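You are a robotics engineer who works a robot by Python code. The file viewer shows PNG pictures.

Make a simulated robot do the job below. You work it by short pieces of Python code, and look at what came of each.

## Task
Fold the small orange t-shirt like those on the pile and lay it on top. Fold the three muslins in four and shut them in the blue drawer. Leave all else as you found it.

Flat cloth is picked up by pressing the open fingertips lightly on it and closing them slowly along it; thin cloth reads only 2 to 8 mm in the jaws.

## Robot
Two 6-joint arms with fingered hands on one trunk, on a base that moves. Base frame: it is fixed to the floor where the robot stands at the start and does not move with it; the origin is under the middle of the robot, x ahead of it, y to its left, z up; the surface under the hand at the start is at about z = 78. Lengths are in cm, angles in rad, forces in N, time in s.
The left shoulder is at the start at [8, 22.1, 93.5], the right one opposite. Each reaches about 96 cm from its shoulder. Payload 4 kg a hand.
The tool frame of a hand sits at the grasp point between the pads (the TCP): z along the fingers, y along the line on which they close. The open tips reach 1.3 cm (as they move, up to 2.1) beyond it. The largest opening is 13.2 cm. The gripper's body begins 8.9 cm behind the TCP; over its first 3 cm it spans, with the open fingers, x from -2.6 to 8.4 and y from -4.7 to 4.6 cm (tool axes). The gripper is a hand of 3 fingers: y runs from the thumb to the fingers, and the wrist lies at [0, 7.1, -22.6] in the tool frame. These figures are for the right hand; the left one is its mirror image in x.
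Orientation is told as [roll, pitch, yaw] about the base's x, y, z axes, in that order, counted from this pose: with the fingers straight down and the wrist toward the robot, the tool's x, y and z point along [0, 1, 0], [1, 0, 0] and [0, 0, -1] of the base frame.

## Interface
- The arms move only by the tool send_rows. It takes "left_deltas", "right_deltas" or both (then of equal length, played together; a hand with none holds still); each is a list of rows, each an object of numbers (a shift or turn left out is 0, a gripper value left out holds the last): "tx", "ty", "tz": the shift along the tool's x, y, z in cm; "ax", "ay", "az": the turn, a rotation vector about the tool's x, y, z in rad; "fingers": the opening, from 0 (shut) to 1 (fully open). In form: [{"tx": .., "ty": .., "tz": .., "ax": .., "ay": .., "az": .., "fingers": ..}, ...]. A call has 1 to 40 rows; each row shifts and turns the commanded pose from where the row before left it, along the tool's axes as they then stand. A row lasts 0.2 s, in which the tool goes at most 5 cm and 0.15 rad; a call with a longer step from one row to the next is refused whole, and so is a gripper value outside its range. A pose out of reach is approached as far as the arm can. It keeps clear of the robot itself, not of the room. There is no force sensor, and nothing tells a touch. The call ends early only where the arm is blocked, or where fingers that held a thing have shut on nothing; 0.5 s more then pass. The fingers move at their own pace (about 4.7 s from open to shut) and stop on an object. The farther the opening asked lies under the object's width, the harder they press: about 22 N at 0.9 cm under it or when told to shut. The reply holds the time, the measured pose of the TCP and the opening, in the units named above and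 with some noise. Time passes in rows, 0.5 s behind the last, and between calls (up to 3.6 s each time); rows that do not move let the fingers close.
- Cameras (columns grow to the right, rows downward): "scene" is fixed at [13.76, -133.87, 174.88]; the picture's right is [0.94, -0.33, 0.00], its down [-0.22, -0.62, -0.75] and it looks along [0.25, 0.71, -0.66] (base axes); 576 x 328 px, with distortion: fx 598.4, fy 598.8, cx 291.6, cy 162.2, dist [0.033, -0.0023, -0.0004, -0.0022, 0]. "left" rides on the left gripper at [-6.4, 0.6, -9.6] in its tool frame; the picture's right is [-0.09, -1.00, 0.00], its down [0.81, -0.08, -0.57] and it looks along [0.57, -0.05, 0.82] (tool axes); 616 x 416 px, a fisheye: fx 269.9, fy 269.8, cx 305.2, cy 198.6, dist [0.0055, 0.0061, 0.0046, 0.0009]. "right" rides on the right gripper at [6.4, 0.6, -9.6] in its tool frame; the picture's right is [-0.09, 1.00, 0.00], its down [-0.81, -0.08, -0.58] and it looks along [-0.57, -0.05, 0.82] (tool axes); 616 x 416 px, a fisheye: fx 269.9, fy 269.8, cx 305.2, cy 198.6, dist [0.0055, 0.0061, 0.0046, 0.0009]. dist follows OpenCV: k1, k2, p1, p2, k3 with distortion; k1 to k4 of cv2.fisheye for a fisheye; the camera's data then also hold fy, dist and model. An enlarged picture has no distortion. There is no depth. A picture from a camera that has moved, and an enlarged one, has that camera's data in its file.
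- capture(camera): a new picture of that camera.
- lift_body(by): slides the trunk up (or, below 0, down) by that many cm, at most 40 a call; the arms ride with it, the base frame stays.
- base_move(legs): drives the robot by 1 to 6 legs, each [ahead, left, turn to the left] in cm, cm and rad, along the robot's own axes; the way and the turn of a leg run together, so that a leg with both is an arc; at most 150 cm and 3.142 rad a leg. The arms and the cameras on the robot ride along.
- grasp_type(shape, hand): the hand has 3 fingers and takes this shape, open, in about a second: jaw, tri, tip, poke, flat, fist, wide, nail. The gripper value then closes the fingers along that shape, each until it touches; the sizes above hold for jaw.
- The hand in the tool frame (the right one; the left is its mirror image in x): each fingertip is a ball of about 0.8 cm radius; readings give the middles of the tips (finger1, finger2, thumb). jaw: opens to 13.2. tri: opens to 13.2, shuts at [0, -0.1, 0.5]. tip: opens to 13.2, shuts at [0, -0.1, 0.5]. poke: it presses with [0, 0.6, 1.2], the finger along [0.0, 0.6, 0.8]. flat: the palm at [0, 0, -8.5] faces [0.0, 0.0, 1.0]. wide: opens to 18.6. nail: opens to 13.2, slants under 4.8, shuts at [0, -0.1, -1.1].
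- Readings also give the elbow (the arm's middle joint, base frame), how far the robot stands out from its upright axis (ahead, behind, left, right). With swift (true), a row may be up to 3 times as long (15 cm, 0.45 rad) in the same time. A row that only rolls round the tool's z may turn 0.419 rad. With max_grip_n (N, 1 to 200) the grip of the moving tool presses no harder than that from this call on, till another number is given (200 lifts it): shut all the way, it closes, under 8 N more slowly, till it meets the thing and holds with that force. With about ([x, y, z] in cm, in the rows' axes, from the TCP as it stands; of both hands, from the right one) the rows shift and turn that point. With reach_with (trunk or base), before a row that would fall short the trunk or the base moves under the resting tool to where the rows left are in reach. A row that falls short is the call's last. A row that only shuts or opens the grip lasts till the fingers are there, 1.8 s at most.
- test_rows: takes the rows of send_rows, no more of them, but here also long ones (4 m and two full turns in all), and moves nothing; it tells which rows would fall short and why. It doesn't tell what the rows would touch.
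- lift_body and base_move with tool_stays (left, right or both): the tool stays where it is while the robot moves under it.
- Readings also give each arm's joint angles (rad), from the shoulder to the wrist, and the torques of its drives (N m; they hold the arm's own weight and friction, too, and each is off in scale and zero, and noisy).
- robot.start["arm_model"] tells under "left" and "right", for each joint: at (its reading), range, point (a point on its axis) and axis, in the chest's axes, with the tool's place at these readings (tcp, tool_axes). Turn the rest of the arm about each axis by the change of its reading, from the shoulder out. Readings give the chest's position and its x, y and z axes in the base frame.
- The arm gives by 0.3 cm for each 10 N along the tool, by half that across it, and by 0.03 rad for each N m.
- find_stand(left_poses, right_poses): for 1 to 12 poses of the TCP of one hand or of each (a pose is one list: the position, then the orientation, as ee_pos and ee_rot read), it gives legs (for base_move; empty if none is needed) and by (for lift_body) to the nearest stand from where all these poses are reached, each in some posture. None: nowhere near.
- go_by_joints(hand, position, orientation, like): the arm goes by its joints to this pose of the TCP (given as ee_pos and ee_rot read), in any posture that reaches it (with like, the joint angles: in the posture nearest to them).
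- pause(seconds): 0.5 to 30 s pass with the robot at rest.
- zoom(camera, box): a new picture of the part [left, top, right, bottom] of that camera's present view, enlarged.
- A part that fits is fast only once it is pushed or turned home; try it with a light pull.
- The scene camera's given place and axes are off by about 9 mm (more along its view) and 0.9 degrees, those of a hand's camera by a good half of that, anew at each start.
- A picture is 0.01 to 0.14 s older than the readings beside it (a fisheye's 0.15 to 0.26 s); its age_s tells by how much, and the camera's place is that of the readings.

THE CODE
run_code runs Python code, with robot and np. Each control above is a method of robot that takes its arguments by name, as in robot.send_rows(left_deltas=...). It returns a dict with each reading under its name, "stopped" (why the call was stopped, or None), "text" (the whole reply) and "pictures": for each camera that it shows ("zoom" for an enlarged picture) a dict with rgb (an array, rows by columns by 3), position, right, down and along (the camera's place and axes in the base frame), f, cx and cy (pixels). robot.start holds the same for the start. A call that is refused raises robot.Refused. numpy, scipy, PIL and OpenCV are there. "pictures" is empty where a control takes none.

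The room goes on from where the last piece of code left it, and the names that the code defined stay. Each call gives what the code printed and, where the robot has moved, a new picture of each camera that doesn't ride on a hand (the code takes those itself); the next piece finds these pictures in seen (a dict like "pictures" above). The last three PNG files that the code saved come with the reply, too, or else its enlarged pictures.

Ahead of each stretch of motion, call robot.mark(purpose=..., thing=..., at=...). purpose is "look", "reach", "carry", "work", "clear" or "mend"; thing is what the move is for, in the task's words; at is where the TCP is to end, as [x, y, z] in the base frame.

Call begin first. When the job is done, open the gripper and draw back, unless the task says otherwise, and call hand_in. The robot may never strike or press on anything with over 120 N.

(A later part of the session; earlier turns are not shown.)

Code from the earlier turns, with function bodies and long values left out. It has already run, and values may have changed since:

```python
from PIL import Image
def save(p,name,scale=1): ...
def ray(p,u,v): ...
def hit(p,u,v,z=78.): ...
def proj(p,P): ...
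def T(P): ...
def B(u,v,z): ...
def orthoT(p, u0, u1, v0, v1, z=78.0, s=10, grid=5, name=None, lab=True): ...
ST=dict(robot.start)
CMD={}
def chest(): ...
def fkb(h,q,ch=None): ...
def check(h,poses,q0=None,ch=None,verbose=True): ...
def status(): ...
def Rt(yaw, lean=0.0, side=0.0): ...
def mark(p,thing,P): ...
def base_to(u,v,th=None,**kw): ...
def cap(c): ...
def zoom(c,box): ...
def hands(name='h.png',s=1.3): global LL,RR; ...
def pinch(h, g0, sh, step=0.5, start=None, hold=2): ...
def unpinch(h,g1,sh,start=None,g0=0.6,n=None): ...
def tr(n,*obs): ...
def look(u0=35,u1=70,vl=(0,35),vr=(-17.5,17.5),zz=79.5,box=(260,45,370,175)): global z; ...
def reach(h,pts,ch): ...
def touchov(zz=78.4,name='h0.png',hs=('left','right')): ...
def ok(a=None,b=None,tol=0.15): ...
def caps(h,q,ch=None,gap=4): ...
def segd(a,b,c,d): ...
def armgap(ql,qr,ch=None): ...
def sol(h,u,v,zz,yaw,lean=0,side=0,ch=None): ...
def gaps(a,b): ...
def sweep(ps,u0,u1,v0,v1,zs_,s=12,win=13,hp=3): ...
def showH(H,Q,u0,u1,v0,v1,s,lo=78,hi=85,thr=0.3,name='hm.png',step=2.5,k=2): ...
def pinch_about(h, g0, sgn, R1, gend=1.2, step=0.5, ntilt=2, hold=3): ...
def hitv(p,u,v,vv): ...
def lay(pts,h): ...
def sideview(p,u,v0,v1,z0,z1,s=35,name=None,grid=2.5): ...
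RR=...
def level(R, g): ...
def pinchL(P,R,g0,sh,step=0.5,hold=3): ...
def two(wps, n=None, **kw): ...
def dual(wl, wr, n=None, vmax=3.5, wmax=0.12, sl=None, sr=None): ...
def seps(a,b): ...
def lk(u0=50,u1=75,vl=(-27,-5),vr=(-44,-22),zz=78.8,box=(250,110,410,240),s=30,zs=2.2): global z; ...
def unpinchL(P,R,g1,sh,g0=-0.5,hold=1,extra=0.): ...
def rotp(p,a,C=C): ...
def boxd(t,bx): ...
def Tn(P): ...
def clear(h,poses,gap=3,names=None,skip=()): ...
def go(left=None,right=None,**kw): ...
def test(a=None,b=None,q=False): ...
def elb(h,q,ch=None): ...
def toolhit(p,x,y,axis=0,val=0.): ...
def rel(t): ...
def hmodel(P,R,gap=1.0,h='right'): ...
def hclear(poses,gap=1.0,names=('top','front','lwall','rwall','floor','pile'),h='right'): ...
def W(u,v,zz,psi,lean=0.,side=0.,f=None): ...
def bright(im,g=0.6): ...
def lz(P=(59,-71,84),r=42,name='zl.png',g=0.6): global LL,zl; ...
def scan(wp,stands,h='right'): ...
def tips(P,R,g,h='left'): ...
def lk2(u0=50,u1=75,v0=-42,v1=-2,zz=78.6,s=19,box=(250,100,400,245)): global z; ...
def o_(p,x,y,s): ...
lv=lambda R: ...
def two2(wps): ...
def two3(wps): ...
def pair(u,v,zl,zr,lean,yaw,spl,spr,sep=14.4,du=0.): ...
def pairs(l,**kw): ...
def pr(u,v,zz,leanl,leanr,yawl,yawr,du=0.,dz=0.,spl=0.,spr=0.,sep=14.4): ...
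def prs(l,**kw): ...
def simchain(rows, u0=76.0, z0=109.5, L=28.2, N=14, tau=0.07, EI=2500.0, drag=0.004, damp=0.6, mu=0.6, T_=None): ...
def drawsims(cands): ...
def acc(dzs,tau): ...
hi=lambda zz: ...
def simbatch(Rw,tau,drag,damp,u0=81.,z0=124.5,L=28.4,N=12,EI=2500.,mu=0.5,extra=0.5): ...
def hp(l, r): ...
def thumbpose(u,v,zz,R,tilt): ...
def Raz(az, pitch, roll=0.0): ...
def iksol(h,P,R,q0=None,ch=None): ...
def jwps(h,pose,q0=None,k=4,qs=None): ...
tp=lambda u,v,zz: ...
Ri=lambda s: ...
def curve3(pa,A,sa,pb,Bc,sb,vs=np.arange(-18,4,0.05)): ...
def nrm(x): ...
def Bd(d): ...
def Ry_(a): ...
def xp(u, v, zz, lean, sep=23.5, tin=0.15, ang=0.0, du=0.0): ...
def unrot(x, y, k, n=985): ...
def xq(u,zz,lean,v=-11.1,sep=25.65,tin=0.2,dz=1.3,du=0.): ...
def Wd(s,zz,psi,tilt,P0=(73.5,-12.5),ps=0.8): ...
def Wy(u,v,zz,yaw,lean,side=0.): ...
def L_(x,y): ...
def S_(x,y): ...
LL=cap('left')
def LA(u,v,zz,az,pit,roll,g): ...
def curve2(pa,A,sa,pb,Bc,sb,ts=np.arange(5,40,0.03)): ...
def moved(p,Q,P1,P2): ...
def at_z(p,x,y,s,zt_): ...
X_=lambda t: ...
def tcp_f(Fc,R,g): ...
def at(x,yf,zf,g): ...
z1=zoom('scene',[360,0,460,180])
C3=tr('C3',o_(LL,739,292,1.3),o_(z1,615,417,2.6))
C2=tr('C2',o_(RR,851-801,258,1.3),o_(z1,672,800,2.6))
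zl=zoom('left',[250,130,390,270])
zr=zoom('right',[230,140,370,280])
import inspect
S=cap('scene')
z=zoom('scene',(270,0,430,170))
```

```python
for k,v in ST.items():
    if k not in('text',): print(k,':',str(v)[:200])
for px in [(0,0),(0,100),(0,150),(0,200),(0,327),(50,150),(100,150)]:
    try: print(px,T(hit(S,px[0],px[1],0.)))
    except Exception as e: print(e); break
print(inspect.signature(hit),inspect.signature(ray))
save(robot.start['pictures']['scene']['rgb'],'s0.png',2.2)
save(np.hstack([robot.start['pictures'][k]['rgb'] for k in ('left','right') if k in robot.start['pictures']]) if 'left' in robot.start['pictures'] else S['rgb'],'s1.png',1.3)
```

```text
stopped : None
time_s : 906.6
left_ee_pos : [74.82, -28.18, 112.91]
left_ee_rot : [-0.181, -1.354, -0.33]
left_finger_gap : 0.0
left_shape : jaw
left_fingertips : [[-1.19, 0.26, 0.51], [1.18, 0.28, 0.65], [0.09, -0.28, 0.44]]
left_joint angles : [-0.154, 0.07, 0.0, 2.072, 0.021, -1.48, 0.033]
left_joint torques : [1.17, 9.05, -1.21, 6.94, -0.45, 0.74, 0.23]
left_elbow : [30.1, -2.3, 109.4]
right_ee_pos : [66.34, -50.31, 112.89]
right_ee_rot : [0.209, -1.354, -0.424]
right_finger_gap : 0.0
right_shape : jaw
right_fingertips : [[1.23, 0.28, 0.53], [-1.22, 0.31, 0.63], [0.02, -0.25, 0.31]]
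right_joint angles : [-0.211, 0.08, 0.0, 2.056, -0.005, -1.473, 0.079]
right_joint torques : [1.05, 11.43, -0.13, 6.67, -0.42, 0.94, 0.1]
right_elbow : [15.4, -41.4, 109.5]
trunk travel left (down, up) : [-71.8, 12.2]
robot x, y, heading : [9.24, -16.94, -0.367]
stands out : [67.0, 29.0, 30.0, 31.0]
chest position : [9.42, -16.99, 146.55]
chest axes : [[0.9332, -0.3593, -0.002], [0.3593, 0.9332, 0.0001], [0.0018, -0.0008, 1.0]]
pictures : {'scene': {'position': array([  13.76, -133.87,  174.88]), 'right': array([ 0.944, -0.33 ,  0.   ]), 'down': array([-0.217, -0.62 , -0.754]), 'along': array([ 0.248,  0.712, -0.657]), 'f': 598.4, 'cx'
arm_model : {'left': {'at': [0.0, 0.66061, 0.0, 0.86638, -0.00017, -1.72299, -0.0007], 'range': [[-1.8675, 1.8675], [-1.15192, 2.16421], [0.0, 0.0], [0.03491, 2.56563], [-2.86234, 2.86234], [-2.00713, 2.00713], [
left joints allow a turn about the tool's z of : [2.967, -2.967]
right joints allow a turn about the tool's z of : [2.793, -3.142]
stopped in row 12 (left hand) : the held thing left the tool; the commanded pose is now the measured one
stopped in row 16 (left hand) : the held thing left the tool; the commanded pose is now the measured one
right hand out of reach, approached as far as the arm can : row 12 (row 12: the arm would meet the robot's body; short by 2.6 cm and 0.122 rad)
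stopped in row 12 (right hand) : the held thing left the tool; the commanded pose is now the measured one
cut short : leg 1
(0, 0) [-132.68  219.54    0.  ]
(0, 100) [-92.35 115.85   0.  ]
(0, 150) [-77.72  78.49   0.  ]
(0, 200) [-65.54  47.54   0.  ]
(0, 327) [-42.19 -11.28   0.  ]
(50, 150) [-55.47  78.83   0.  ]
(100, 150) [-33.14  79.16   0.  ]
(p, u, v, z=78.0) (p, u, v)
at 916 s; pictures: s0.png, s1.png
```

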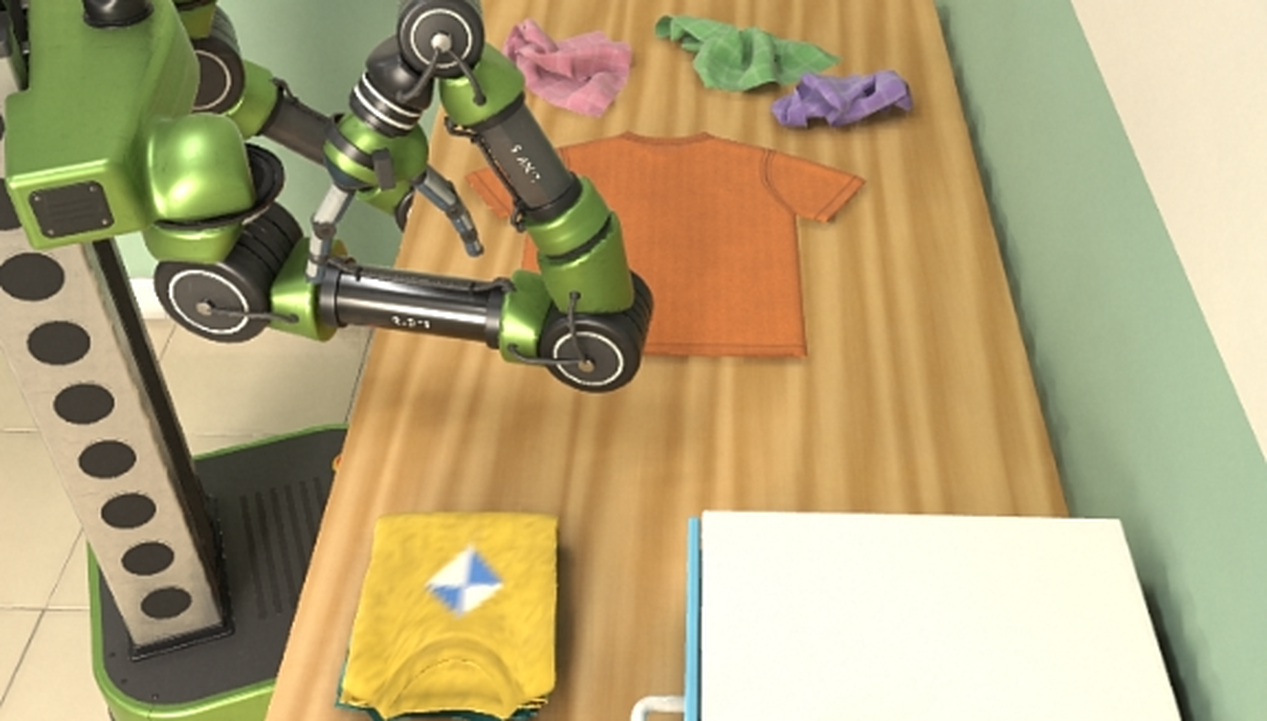

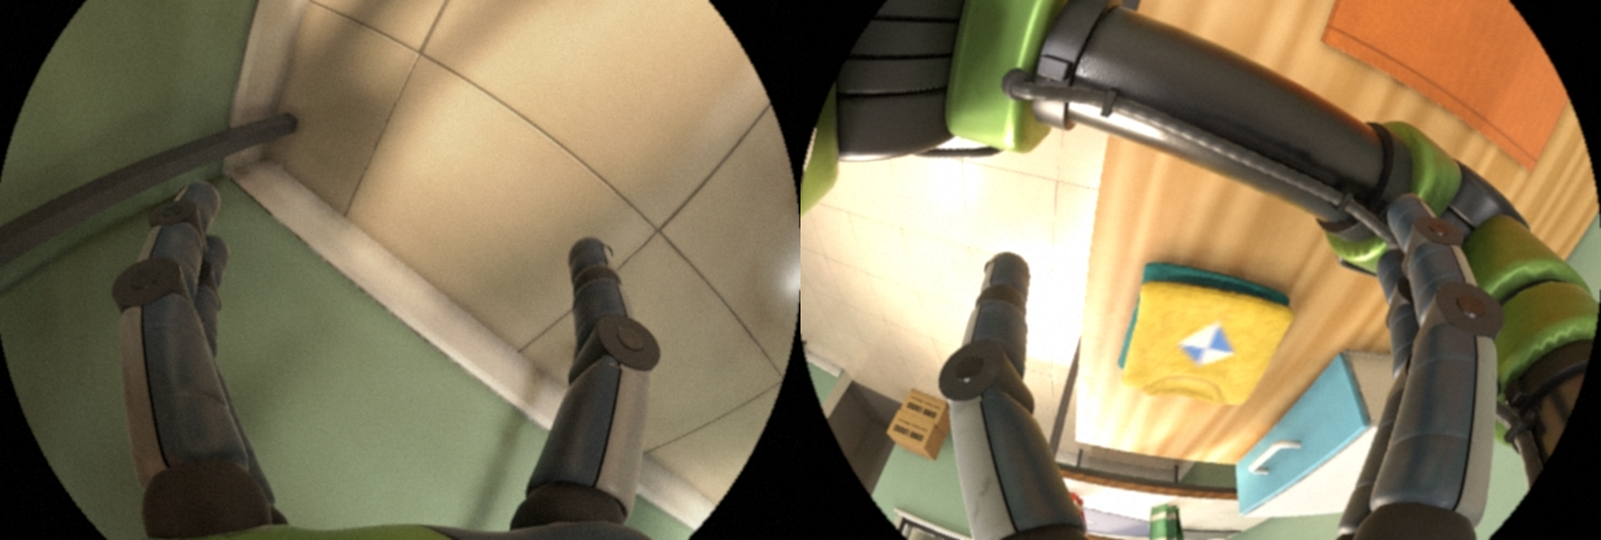

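```python
p0=robot.start['pictures']['right']
im=Image.fromarray(p0['rgb']).resize((1232,832)); from PIL import ImageDraw
d=ImageDraw.Draw(im)
for u in (-20,-40,-60,-70):
    for v in (20,0,-20,-45,-70):
        c=proj(p0,B(u,v,0))[0]*2; d.ellipse([c[0]-3,c[1]-3,c[0]+3,c[1]+3],fill='red'); d.text((c[0]+4,c[1]),f'{u},{v}',fill='blue')
im.save('a.png')
c,C=chest()
def chat(u,v,zc): 
    p=B(u,v,zc); return (p,C)
def ck(h,poses,ch,q0=None):
    qs,e,mg=check(h,poses,q0=q0,ch=ch,verbose=False)
    return 'err %.2f mg %s elb %.1f elbz %.1f'%(e,np.round(mg,2),min(elb(h,q,ch) for q in qs),min(fkb(h,q,ch)[2][3][2] for q in qs)),qs
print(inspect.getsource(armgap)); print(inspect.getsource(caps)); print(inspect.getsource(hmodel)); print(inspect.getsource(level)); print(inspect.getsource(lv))
for bu in (-19,-26):
  for zc in (140.5,146.5,154.5):
    ch=chat(bu,-12.5,zc)
    for (u,zz,lean) in ((24.5,78,1.2),(24.5,78,0.9),(20,92,1.1),(30,90,0.6),(36.5,81,0.1),(36.5,81,0.3)):
        l,r=xp(u,-12,zz,lean,10.5,0.5)
        sl,ql=ck('left',[l],ch); sr,qr=ck('right',[r],ch)
        print(bu,zc,(u,zz,lean),sr,'gap %.1f'%armgap(ql[0],qr[0]))
```

```text
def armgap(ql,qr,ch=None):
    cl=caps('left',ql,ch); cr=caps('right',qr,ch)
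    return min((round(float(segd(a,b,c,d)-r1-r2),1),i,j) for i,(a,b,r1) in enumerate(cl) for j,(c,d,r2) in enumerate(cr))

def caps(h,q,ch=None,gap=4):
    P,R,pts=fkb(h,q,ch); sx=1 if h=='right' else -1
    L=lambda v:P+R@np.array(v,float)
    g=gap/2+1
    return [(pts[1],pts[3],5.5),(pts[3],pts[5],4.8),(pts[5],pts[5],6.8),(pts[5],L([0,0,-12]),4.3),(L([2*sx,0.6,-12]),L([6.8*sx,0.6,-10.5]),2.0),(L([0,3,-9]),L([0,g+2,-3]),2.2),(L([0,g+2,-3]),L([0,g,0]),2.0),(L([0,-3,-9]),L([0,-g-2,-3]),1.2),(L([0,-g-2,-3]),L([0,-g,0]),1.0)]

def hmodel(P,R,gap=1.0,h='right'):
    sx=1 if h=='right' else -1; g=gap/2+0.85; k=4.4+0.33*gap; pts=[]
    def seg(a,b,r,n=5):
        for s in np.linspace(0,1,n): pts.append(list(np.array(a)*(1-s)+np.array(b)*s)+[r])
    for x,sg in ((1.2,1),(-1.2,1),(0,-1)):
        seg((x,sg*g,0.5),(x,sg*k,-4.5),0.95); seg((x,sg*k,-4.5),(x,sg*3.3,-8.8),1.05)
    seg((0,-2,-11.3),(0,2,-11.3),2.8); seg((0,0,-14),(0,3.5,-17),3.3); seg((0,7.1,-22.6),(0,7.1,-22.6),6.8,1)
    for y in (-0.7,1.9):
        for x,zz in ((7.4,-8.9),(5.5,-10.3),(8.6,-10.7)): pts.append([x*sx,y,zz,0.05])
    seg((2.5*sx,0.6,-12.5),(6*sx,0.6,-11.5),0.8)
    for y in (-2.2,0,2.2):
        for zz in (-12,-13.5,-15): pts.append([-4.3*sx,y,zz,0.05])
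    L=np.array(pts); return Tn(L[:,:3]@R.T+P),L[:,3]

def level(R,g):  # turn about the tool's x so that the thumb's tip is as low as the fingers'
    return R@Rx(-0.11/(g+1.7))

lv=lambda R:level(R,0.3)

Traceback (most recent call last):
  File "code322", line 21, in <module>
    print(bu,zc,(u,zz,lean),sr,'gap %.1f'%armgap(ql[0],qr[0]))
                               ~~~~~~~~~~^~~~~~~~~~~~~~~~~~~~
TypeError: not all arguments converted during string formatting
at 916 s; pictures: a.png
```

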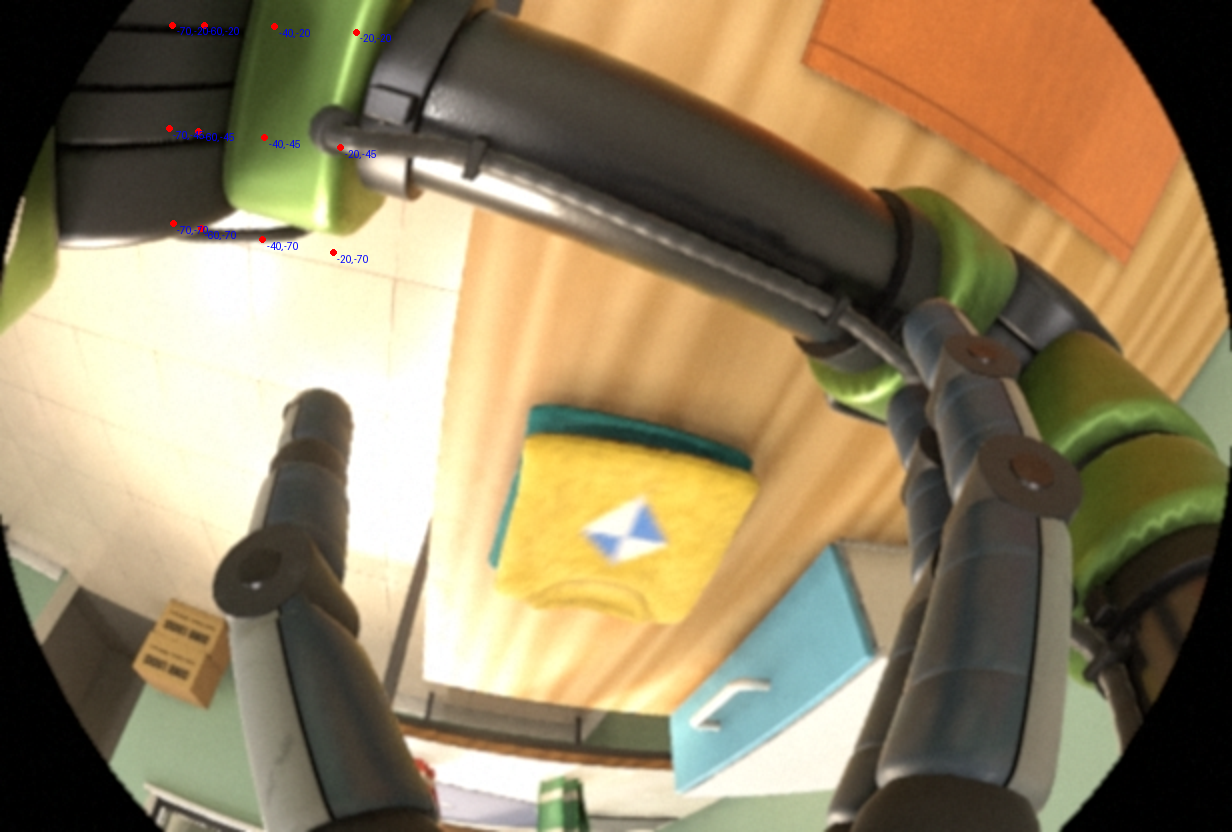

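```python
for bu in (-19,-26):
  for zc in (146.5,154.5):
    ch=chat(bu,-12.5,zc)
    for (u,zz,lean) in ((24.5,78,1.2),(24.5,78,0.9),(20,92,1.1),(30,90,0.6),(36.5,81,0.0),(36.5,81,0.3)):
        l,r=xp(u,-12,zz,lean,10.5,0.5)
        sl,ql=ck('left',[l],ch); sr,qr=ck('right',[r],ch)
        print(bu,zc,(u,zz,lean),sr,'gap',armgap(ql[0],qr[0],ch))
print('spin')
for bu in (-19,-26):
  for zc in (146.5,154.5):
    ch=chat(bu,-12.5,zc)
    ps=[(B(42-5.5*s,-11.3,79.2),Rt(-np.pi/2-s*np.pi/2,0,0)) for s in np.linspace(0,1,8)]
    print(bu,zc,'R -90..-180',ck('right',ps,ch)[0])
    ps=[(B(42-5.5*s,-11.3,79.2),Rt(np.pi/2-s*np.pi/2,0,0)) for s in np.linspace(0,1,8)]
    print(bu,zc,'R 90..0',ck('right',ps,ch)[0])
    print(bu,zc,'L 90..0',ck('left',ps,ch)[0])
    ps=[(B(42-5.5*s,-11.3,79.2),Rt(np.pi/2-s*np.pi/2,0.25*s,0)) for s in np.linspace(0,1,8)]
    print(bu,zc,'L 90..0 lean',ck('left',ps,ch)[0])
```

```text
-19 146.5 (24.5, 78, 1.2) err 0.01 mg [1.55 0.82 1.14 2.42 1.45 2.59] elb 14.9 elbz 109.8 gap (4.6, 4, 4)
-19 146.5 (24.5, 78, 0.9) err 0.00 mg [1.61 0.87 1.03 2.46 1.01 2.73] elb 14.5 elbz 109.5 gap (4.6, 4, 4)
-19 146.5 (20, 92, 1.1) err 0.01 mg [1.49 0.59 0.51 2.59 1.   2.89] elb 17.9 elbz 112.7 gap (4.6, 4, 4)
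-19 146.5 (30, 90, 0.6) err 0.00 mg [1.69 1.07 0.78 2.45 0.28 2.95] elb 17.2 elbz 108.8 gap (4.6, 4, 4)
-19 146.5 (36.5, 81, 0.0) err 0.00 mg [1.75 1.59 0.6  2.38 0.17 2.92] elb 36.2 elbz 117.0 gap (4.6, 4, 4)
-19 146.5 (36.5, 81, 0.3) err 0.00 mg [1.74 1.46 1.05 2.41 0.28 2.89] elb 28.3 elbz 111.9 gap (4.6, 4, 4)
-19 154.5 (24.5, 78, 1.2) err 0.00 mg [1.55 0.99 0.94 2.07 1.68 2.21] elb 15.8 elbz 116.9 gap (4.6, 4, 4)
-19 154.5 (24.5, 78, 0.9) err 0.01 mg [1.61 0.99 1.12 2.37 1.24 2.59] elb 15.7 elbz 116.9 gap (4.6, 4, 4)
-19 154.5 (20, 92, 1.1) err 0.00 mg [1.49 0.66 0.79 2.54 1.2  2.82] elb 17.1 elbz 119.7 gap (4.6, 4, 4)
-19 154.5 (30, 90, 0.6) err 0.00 mg [1.69 1.09 1.03 2.45 0.49 2.86] elb 17.6 elbz 116.9 gap (4.6, 4, 4)
-19 154.5 (36.5, 81, 0.0) err 3.66 mg [1.75 1.56 0.34 2.41 0.38 2.82] elb 37.2 elbz 125.9 gap (5.5, 4, 4)
-19 154.5 (36.5, 81, 0.3) err 0.00 mg [1.74 1.63 0.52 2.41 0.61 2.74] elb 33.4 elbz 122.9 gap (4.6, 4, 4)
-26 146.5 (24.5, 78, 1.2) err 0.00 mg [1.63 0.99 1.25 2.38 1.39 2.5 ] elb 15.6 elbz 108.9 gap (4.6, 4, 4)
-26 146.5 (24.5, 78, 0.9) err 0.01 mg [1.66 1.04 1.19 2.46 0.97 2.68] elb 16.5 elbz 108.8 gap (4.6, 4, 4)
-26 146.5 (20, 92, 1.1) err 0.00 mg [1.6  0.77 0.62 2.55 0.9  2.8 ] elb 14.6 elbz 110.3 gap (4.6, 4, 4)
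-26 146.5 (30, 90, 0.6) err 0.00 mg [1.72 1.26 0.98 2.45 0.29 2.91] elb 22.2 elbz 109.7 gap (4.6, 4, 4)
-26 146.5 (36.5, 81, 0.0) err 3.67 mg [1.76 1.42 0.36 2.41 0.25 2.87] elb 40.7 elbz 121.4 gap (5.5, 4, 4)
-26 146.5 (36.5, 81, 0.3) err 0.00 mg [1.75 1.57 0.58 2.42 0.44 2.8 ] elb 36.8 elbz 117.5 gap (4.6, 4, 4)
-26 154.5 (24.5, 78, 1.2) err 0.00 mg [1.63 1.18 0.74 2.   1.64 2.07] elb 19.6 elbz 117.2 gap (4.6, 4, 4)
-26 154.5 (24.5, 78, 0.9) err 0.00 mg [1.66 1.18 0.92 2.36 1.23 2.52] elb 19.8 elbz 117.2 gap (4.6, 4, 4)
-26 154.5 (20, 92, 1.1) err 0.00 mg [1.6  0.82 0.89 2.5  1.11 2.71] elb 14.5 elbz 117.8 gap (4.6, 4, 4)
-26 154.5 (30, 90, 0.6) err 0.01 mg [1.72 1.28 1.25 2.46 0.51 2.82] elb 22.9 elbz 117.9 gap (4.6, 4, 4)
-26 154.5 (36.5, 81, 0.0) err 8.40 mg [1.76 1.48 0.3  2.44 0.37 2.83] elb 39.3 elbz 127.9 gap (6.4, 4, 4)
-26 154.5 (36.5, 81, 0.3) err 3.80 mg [1.75 1.52 0.3  2.44 0.66 2.72] elb 38.1 elbz 126.8 gap (5.5, 4, 4)
spin
-19 146.5 R -90..-180 err 19.13 mg [1.34 1.45 0.45 2.08 0.94 0.  ] elb 25.4 elbz 111.8
-19 146.5 R 90..0 err 4.33 mg [1.35 1.24 0.   2.28 0.37 2.19] elb 39.7 elbz 126.5
-19 146.5 L 90..0 err 1.74 mg [1.5  1.26 0.   2.1  0.42 1.5 ] elb 36.2 elbz 118.2
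-19 146.5 L 90..0 lean err 0.00 mg [1.46 1.55 0.53 2.1  0.29 1.5 ] elb 31.6 elbz 115.5
-19 154.5 R -90..-180 err 129.57 mg [1.5 0.  0.  0.8 0.  0. ] elb 37.0 elbz 128.2
-19 154.5 R 90..0 err 7.21 mg [1.36 1.56 0.47 2.29 0.37 2.15] elb 32.9 elbz 125.4
-19 154.5 L 90..0 err 6.55 mg [1.5  1.49 0.3  2.07 0.37 1.63] elb 36.5 elbz 126.8
-19 154.5 L 90..0 lean err 4.49 mg [1.46 1.52 0.3  2.07 0.62 1.63] elb 35.2 elbz 126.7
-26 146.5 R -90..-180 err 16.75 mg [1.41 1.3  0.05 2.   1.05 0.  ] elb 31.2 elbz 115.6
-26 146.5 R 90..0 err 7.81 mg [1.41 1.42 0.46 2.28 0.19 2.03] elb 36.8 elbz 121.1
-26 146.5 L 90..0 err 5.71 mg [1.54 1.3  0.17 2.04 0.38 1.65] elb 41.1 elbz 124.3
-26 146.5 L 90..0 lean err 3.92 mg [1.51 1.31 0.13 2.04 0.57 1.65] elb 40.7 elbz 124.3
-26 154.5 R -90..-180 err 24.16 mg [1.38 1.33 0.01 2.04 1.18 0.  ] elb 33.6 elbz 125.0
-26 154.5 R 90..0 err 13.05 mg [1.4  1.46 0.39 2.33 0.26 2.06] elb 35.9 elbz 127.9
-26 154.5 L 90..0 err 11.12 mg [1.54 1.33 0.06 2.08 0.46 1.67] elb 40.6 elbz 131.5
-26 154.5 L 90..0 lean err 9.41 mg [1.51 1.35 0.06 2.08 0.71 1.67] elb 39.6 elbz 131.3
at 916 s; pictures: none, as the robot has not moved
```

```python
mark('carry','purple muslin',B(46.3,-23.1,113))
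r=base_to(-19,-12.5); status()
hands('h0.png'); z=zoom('scene',(130,0,330,190)); save(z,'z0.png',2)
```

```text
base [-19.05 -12.27   0.  ] hd 0.004 None
left T [ 46.05   0.73 113.12] err [0. 0. 0.] rot err 0.000 gap 0.0 q [-0.15  0.07  0.    2.07  0.02 -1.48  0.03]
right T [ 46.12 -22.99 113.09] err [0. 0. 0.] rot err 0.000 gap 0.0 q [-0.21  0.08  0.    2.05 -0.   -1.47  0.08]
t 918.1 chest [-19.26 -12.48 146.55] stopped None
at 919 s; pictures: scene, h0.png, z0.png
```

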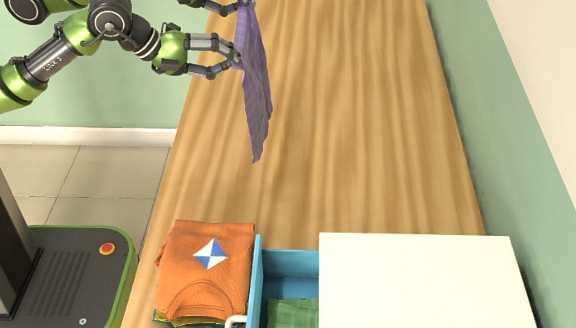

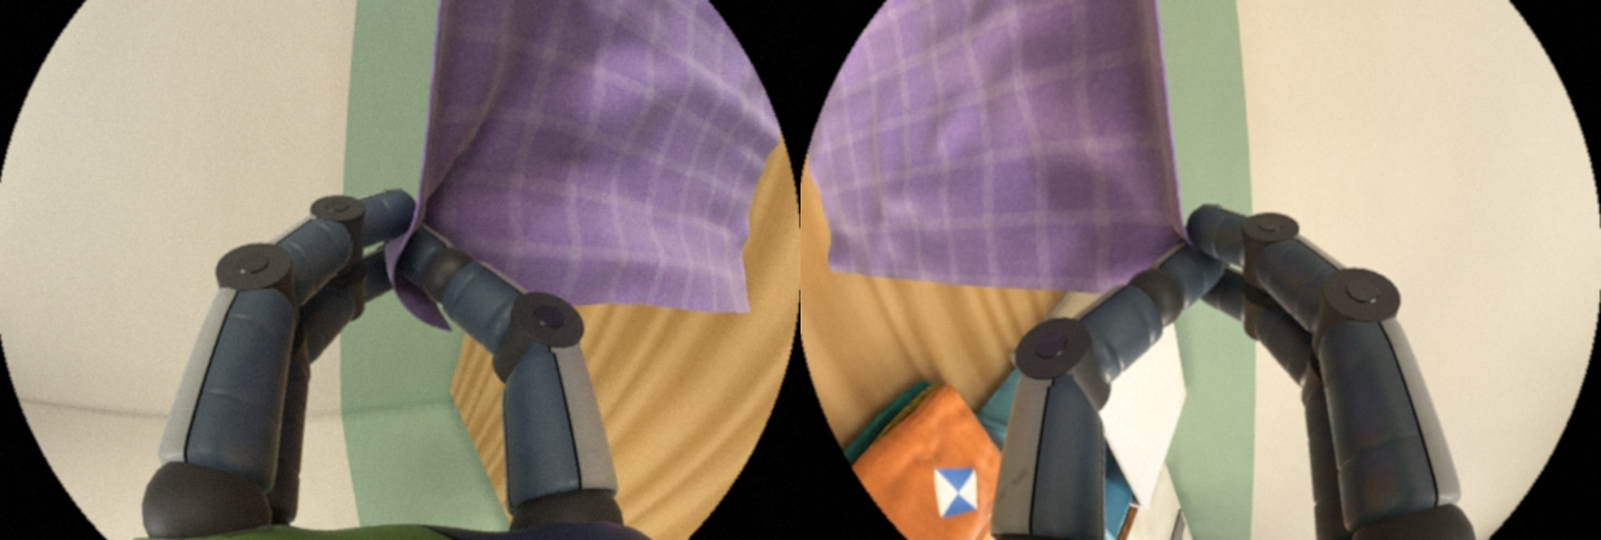

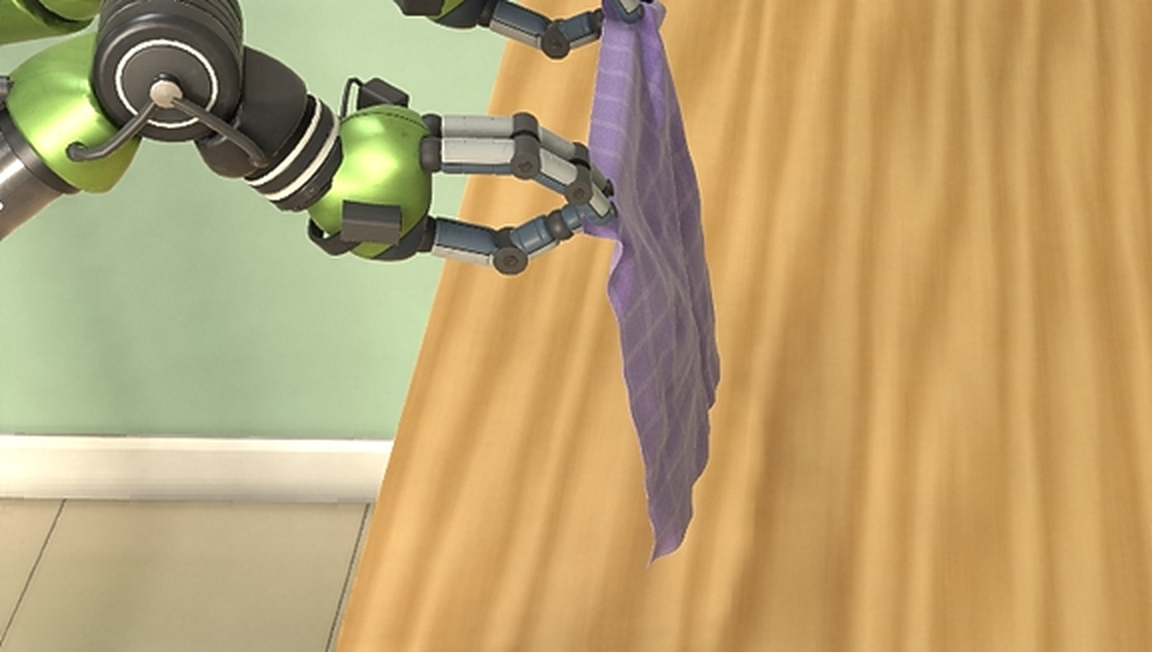

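```python
sh=-33.7
rows=[(78.3,113.2,1.3),(75.6,112.9,1.33),(72.3,112.2,1.37),(68.3,111.3,1.4),(64.2,110.4,1.42),(60.5,109.2,1.42),(59.5,107.6,1.4),(63,105.6,1.36),(67.4,103.6,1.3),(71.8,101.6,1.24),(75.8,99.2,1.18),(79,96.7,1.12),(81.3,94.4,1.07),(82.5,92.8,1.03),(82.9,92.2,1.02)]
dzs=[-0.3,-0.8,-1.3,-1.6,-1.7,-1.7,-1.7,-1.7,-1.6,-1.5,-1.4,-1.3,-1.2,-1.1,-1.1]
dus=[0,0,0,0,0,0,0,0,-0.2,-0.4,-0.6,-0.8,-1.0,-1.1,-1.1]
L_=[xq(u+sh,zz,ln,v=-11.15,sep=23.5,tin=0.15,dz=dz,du=du) for (u,zz,ln),dz,du in zip(rows,dzs,dus)]
a=[p[0] for p in L_]; b=[p[1] for p in L_]
print(np.round([np.linalg.norm(p[0]-q[0]) for p,q in zip(a,b)],2), np.linalg.norm(CMD['left'][0]-CMD['right'][0]))
print(gaps(a,b), min(elb('right',q) for q in check('right',b,verbose=False)[0]), min(elb('left',q) for q in check('left',a,verbose=False)[0]))
z=zoom('scene',(130,0,330,190)); save(z,'z1.png',1.5)
if ok(a,b) and test(a,b):
    mark('work','purple muslin',b[-1][0]); go(a,b); status()
    hands('h0.png'); z=zoom('scene',(130,50,330,230)); save(z,'z0.png',2)
```

```text
[23.5  23.51 23.54 23.55 23.56 23.56 23.56 23.56 23.56 23.55 23.55 23.55 23.55 23.55 23.55] 23.71422147151367
(9.2, 4, 4) 14.843096067251741 14.170878821868643
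left maxerr 0.02 margins [1.52 0.57 0.19 2.73 0.52 2.77] dq 0.15 elbow zmin 108.9 qend [-0.13  0.16  0.    1.46  0.08 -1.25  0.  ]
right maxerr 0.01 margins [1.39 0.61 0.16 2.63 0.52 2.64] dq 0.16 elbow zmin 108.9 qend [-0.18  0.2   0.    1.45  0.06 -1.26  0.06]
left T [48.96  0.58 91.41] err [ 0.31 -0.02 -0.24] rot err 0.005 gap 0.0 q [-0.13  0.15  0.    1.48  0.07 -1.25  0.  ]
right T [ 50.02 -22.91  92.52] err [ 0.27 -0.01 -0.23] rot err 0.003 gap 0.0 q [-0.18  0.19  0.    1.46  0.05 -1.27  0.06]
t 926.2 chest [-18.6  -12.47 146.55] stopped None
at 927 s; pictures: scene, z1.png, h0.png, z0.png
```

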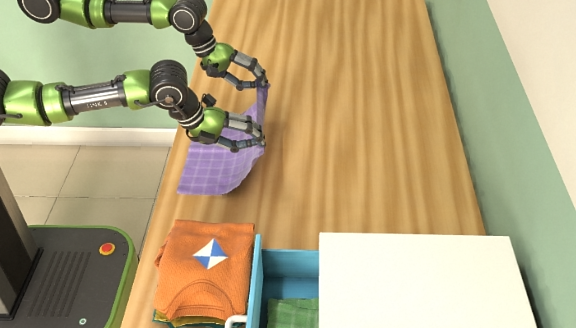

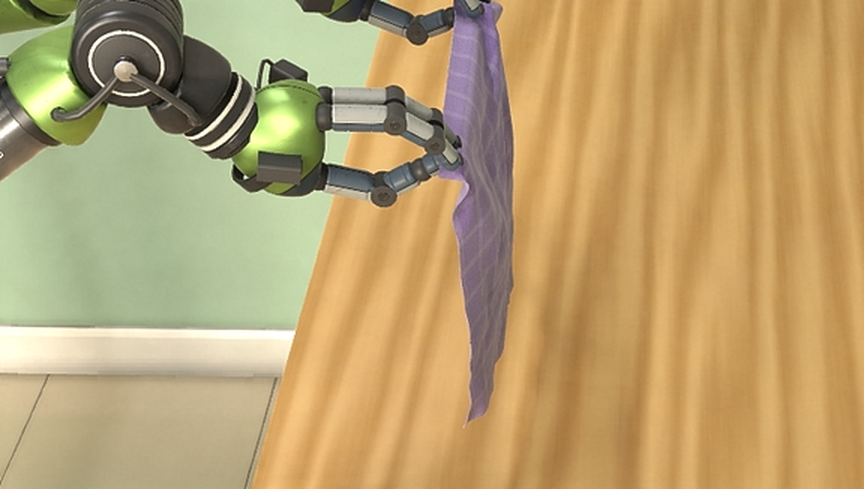

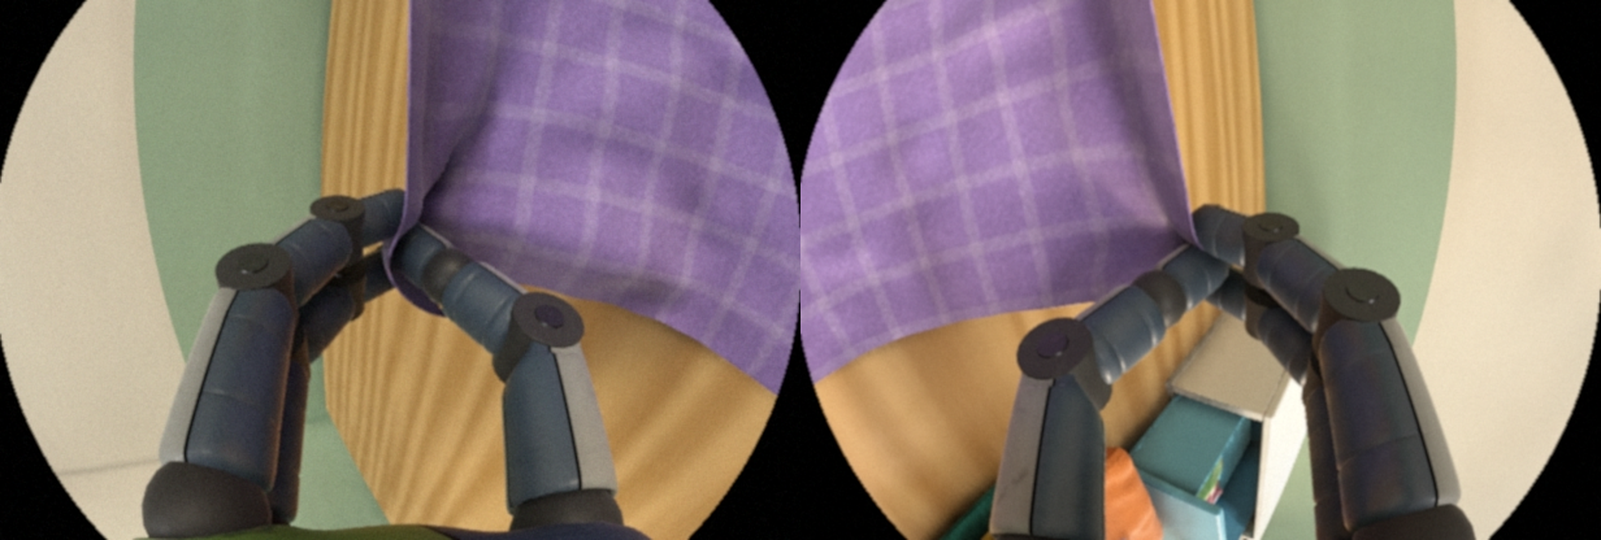

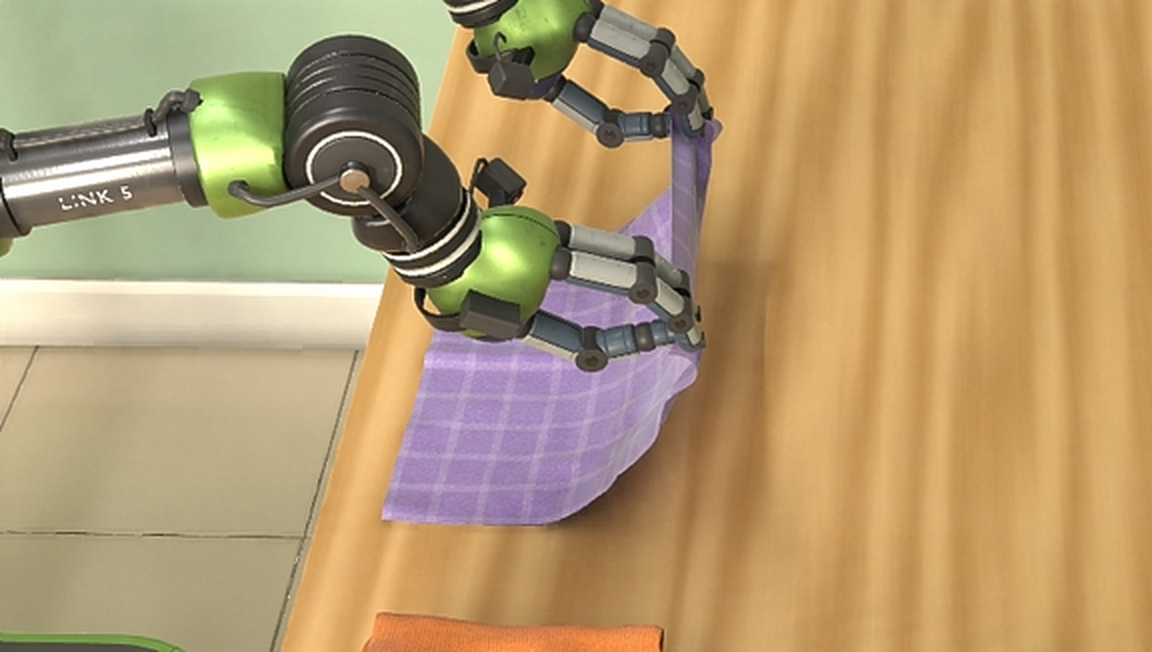

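```python
z=zoom('scene',(165,95,285,205)); save(z,'z0.png',2)
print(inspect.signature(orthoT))
Image.fromarray(orthoT(z,22,55,-32,10,z=78.2,s=20,grid=2.5)).save('o1.png')
Image.fromarray(np.hstack([orthoT(LL,25,55,-32,10,z=78.2,s=18,grid=2.5),orthoT(RR,25,55,-32,10,z=78.2,s=18,grid=2.5)])).save('o2.png')
```

```text
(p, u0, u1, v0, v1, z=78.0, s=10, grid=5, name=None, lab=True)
at 931 s; pictures: z0.png, o1.png, o2.png
```

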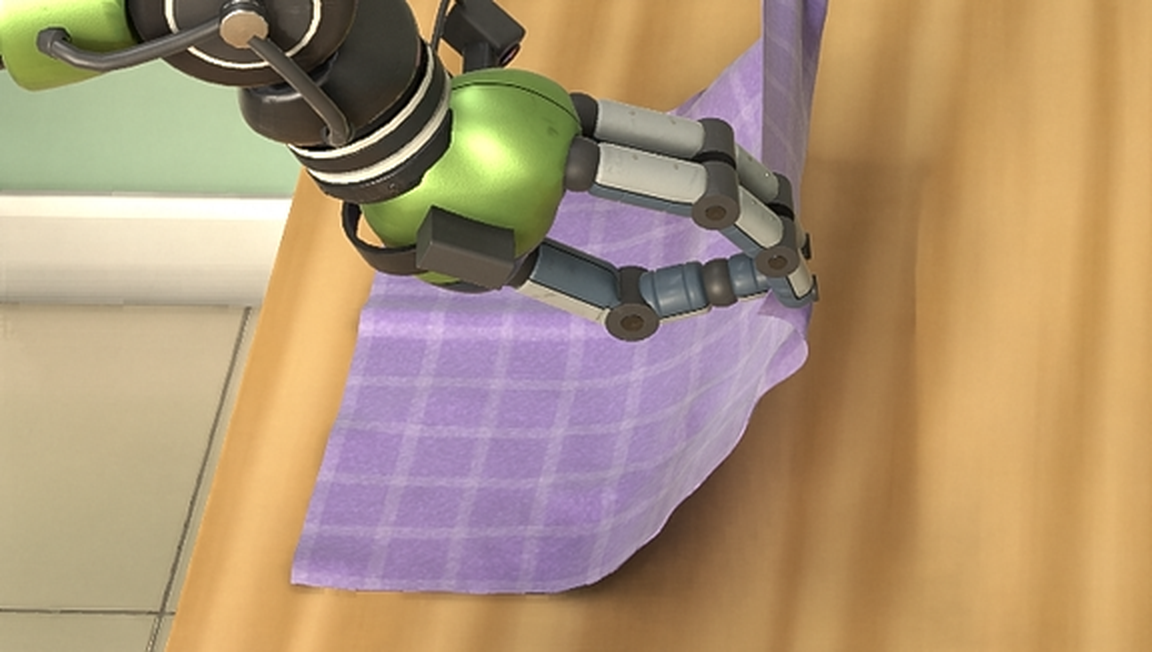

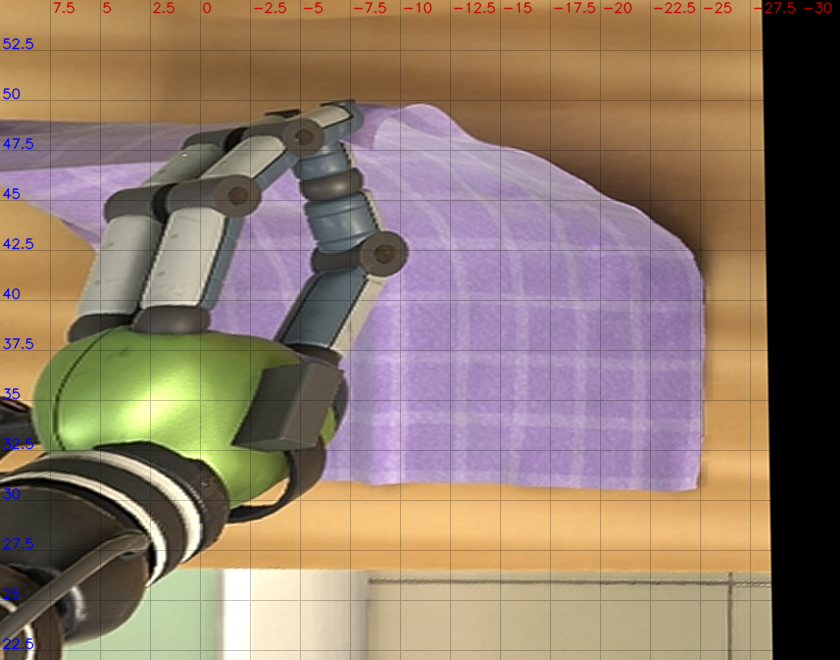

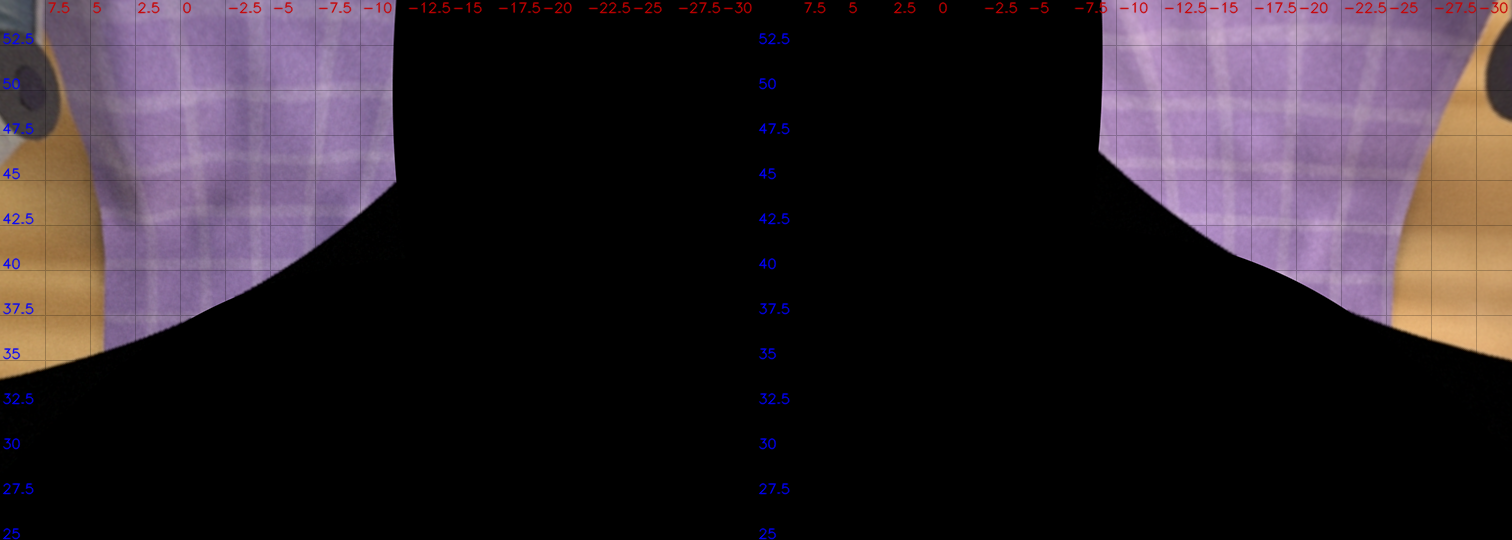

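```python
wp=[xq(48.6,90.2,0.99,v=-11.0,sep=23.5,tin=0.15,dz=-1.2,du=-0.6),
    xq(46.5,88.5,0.95,v=-10.9,sep=23.5,tin=0.15,dz=-1.3,du=0.1),
    xq(43,86.5,0.9,v=-10.8,sep=23.5,tin=0.15,dz=-1.0,du=1.0),
    xq(39,84.5,0.84,v=-10.7,sep=23.5,tin=0.15,dz=-0.5,du=1.6),
    xq(36.5,83.0,0.8,v=-10.7,sep=23.5,tin=0.15,dz=-0.2,du=1.9)]
a,b=prs(wp,vmax=2.6)
print(len(a),gaps(a,b))
if ok(a,b) and test(a,b):
    mark('work','purple muslin',B(31.5,-22.5,80.35)); go(a,b); status()
    lk2(26,52,-30,9,zz=78.2,s=19,box=(165,105,275,205))
```

```text
9 (9.3, 4, 4)
left maxerr 0.02 margins [1.72 1.12 1.03 2.76 0.67 2.97] dq 0.04 elbow zmin 109.0 qend [-0.14 -0.03  0.    1.53  0.1  -1.34  0.03]
right maxerr 0.00 margins [1.62 1.09 0.99 2.78 0.67 2.87] dq 0.04 elbow zmin 108.9 qend [-0.25 -0.07  0.    1.58  0.08 -1.34  0.14]
left T [37.73  1.08 82.72] err [ 0.28  0.03 -0.18] rot err 0.005 gap 0.0 q [-0.14 -0.02  0.    1.52  0.1  -1.34  0.02]
right T [ 35.78 -22.43  82.9 ] err [ 0.23  0.02 -0.2 ] rot err 0.005 gap 0.0 q [-0.25 -0.06  0.    1.57  0.08 -1.33  0.14]
t 936.6 chest [-18.7  -12.47 146.54] stopped None
at 937 s; pictures: scene, h0.png, z0.png, o1.png
```

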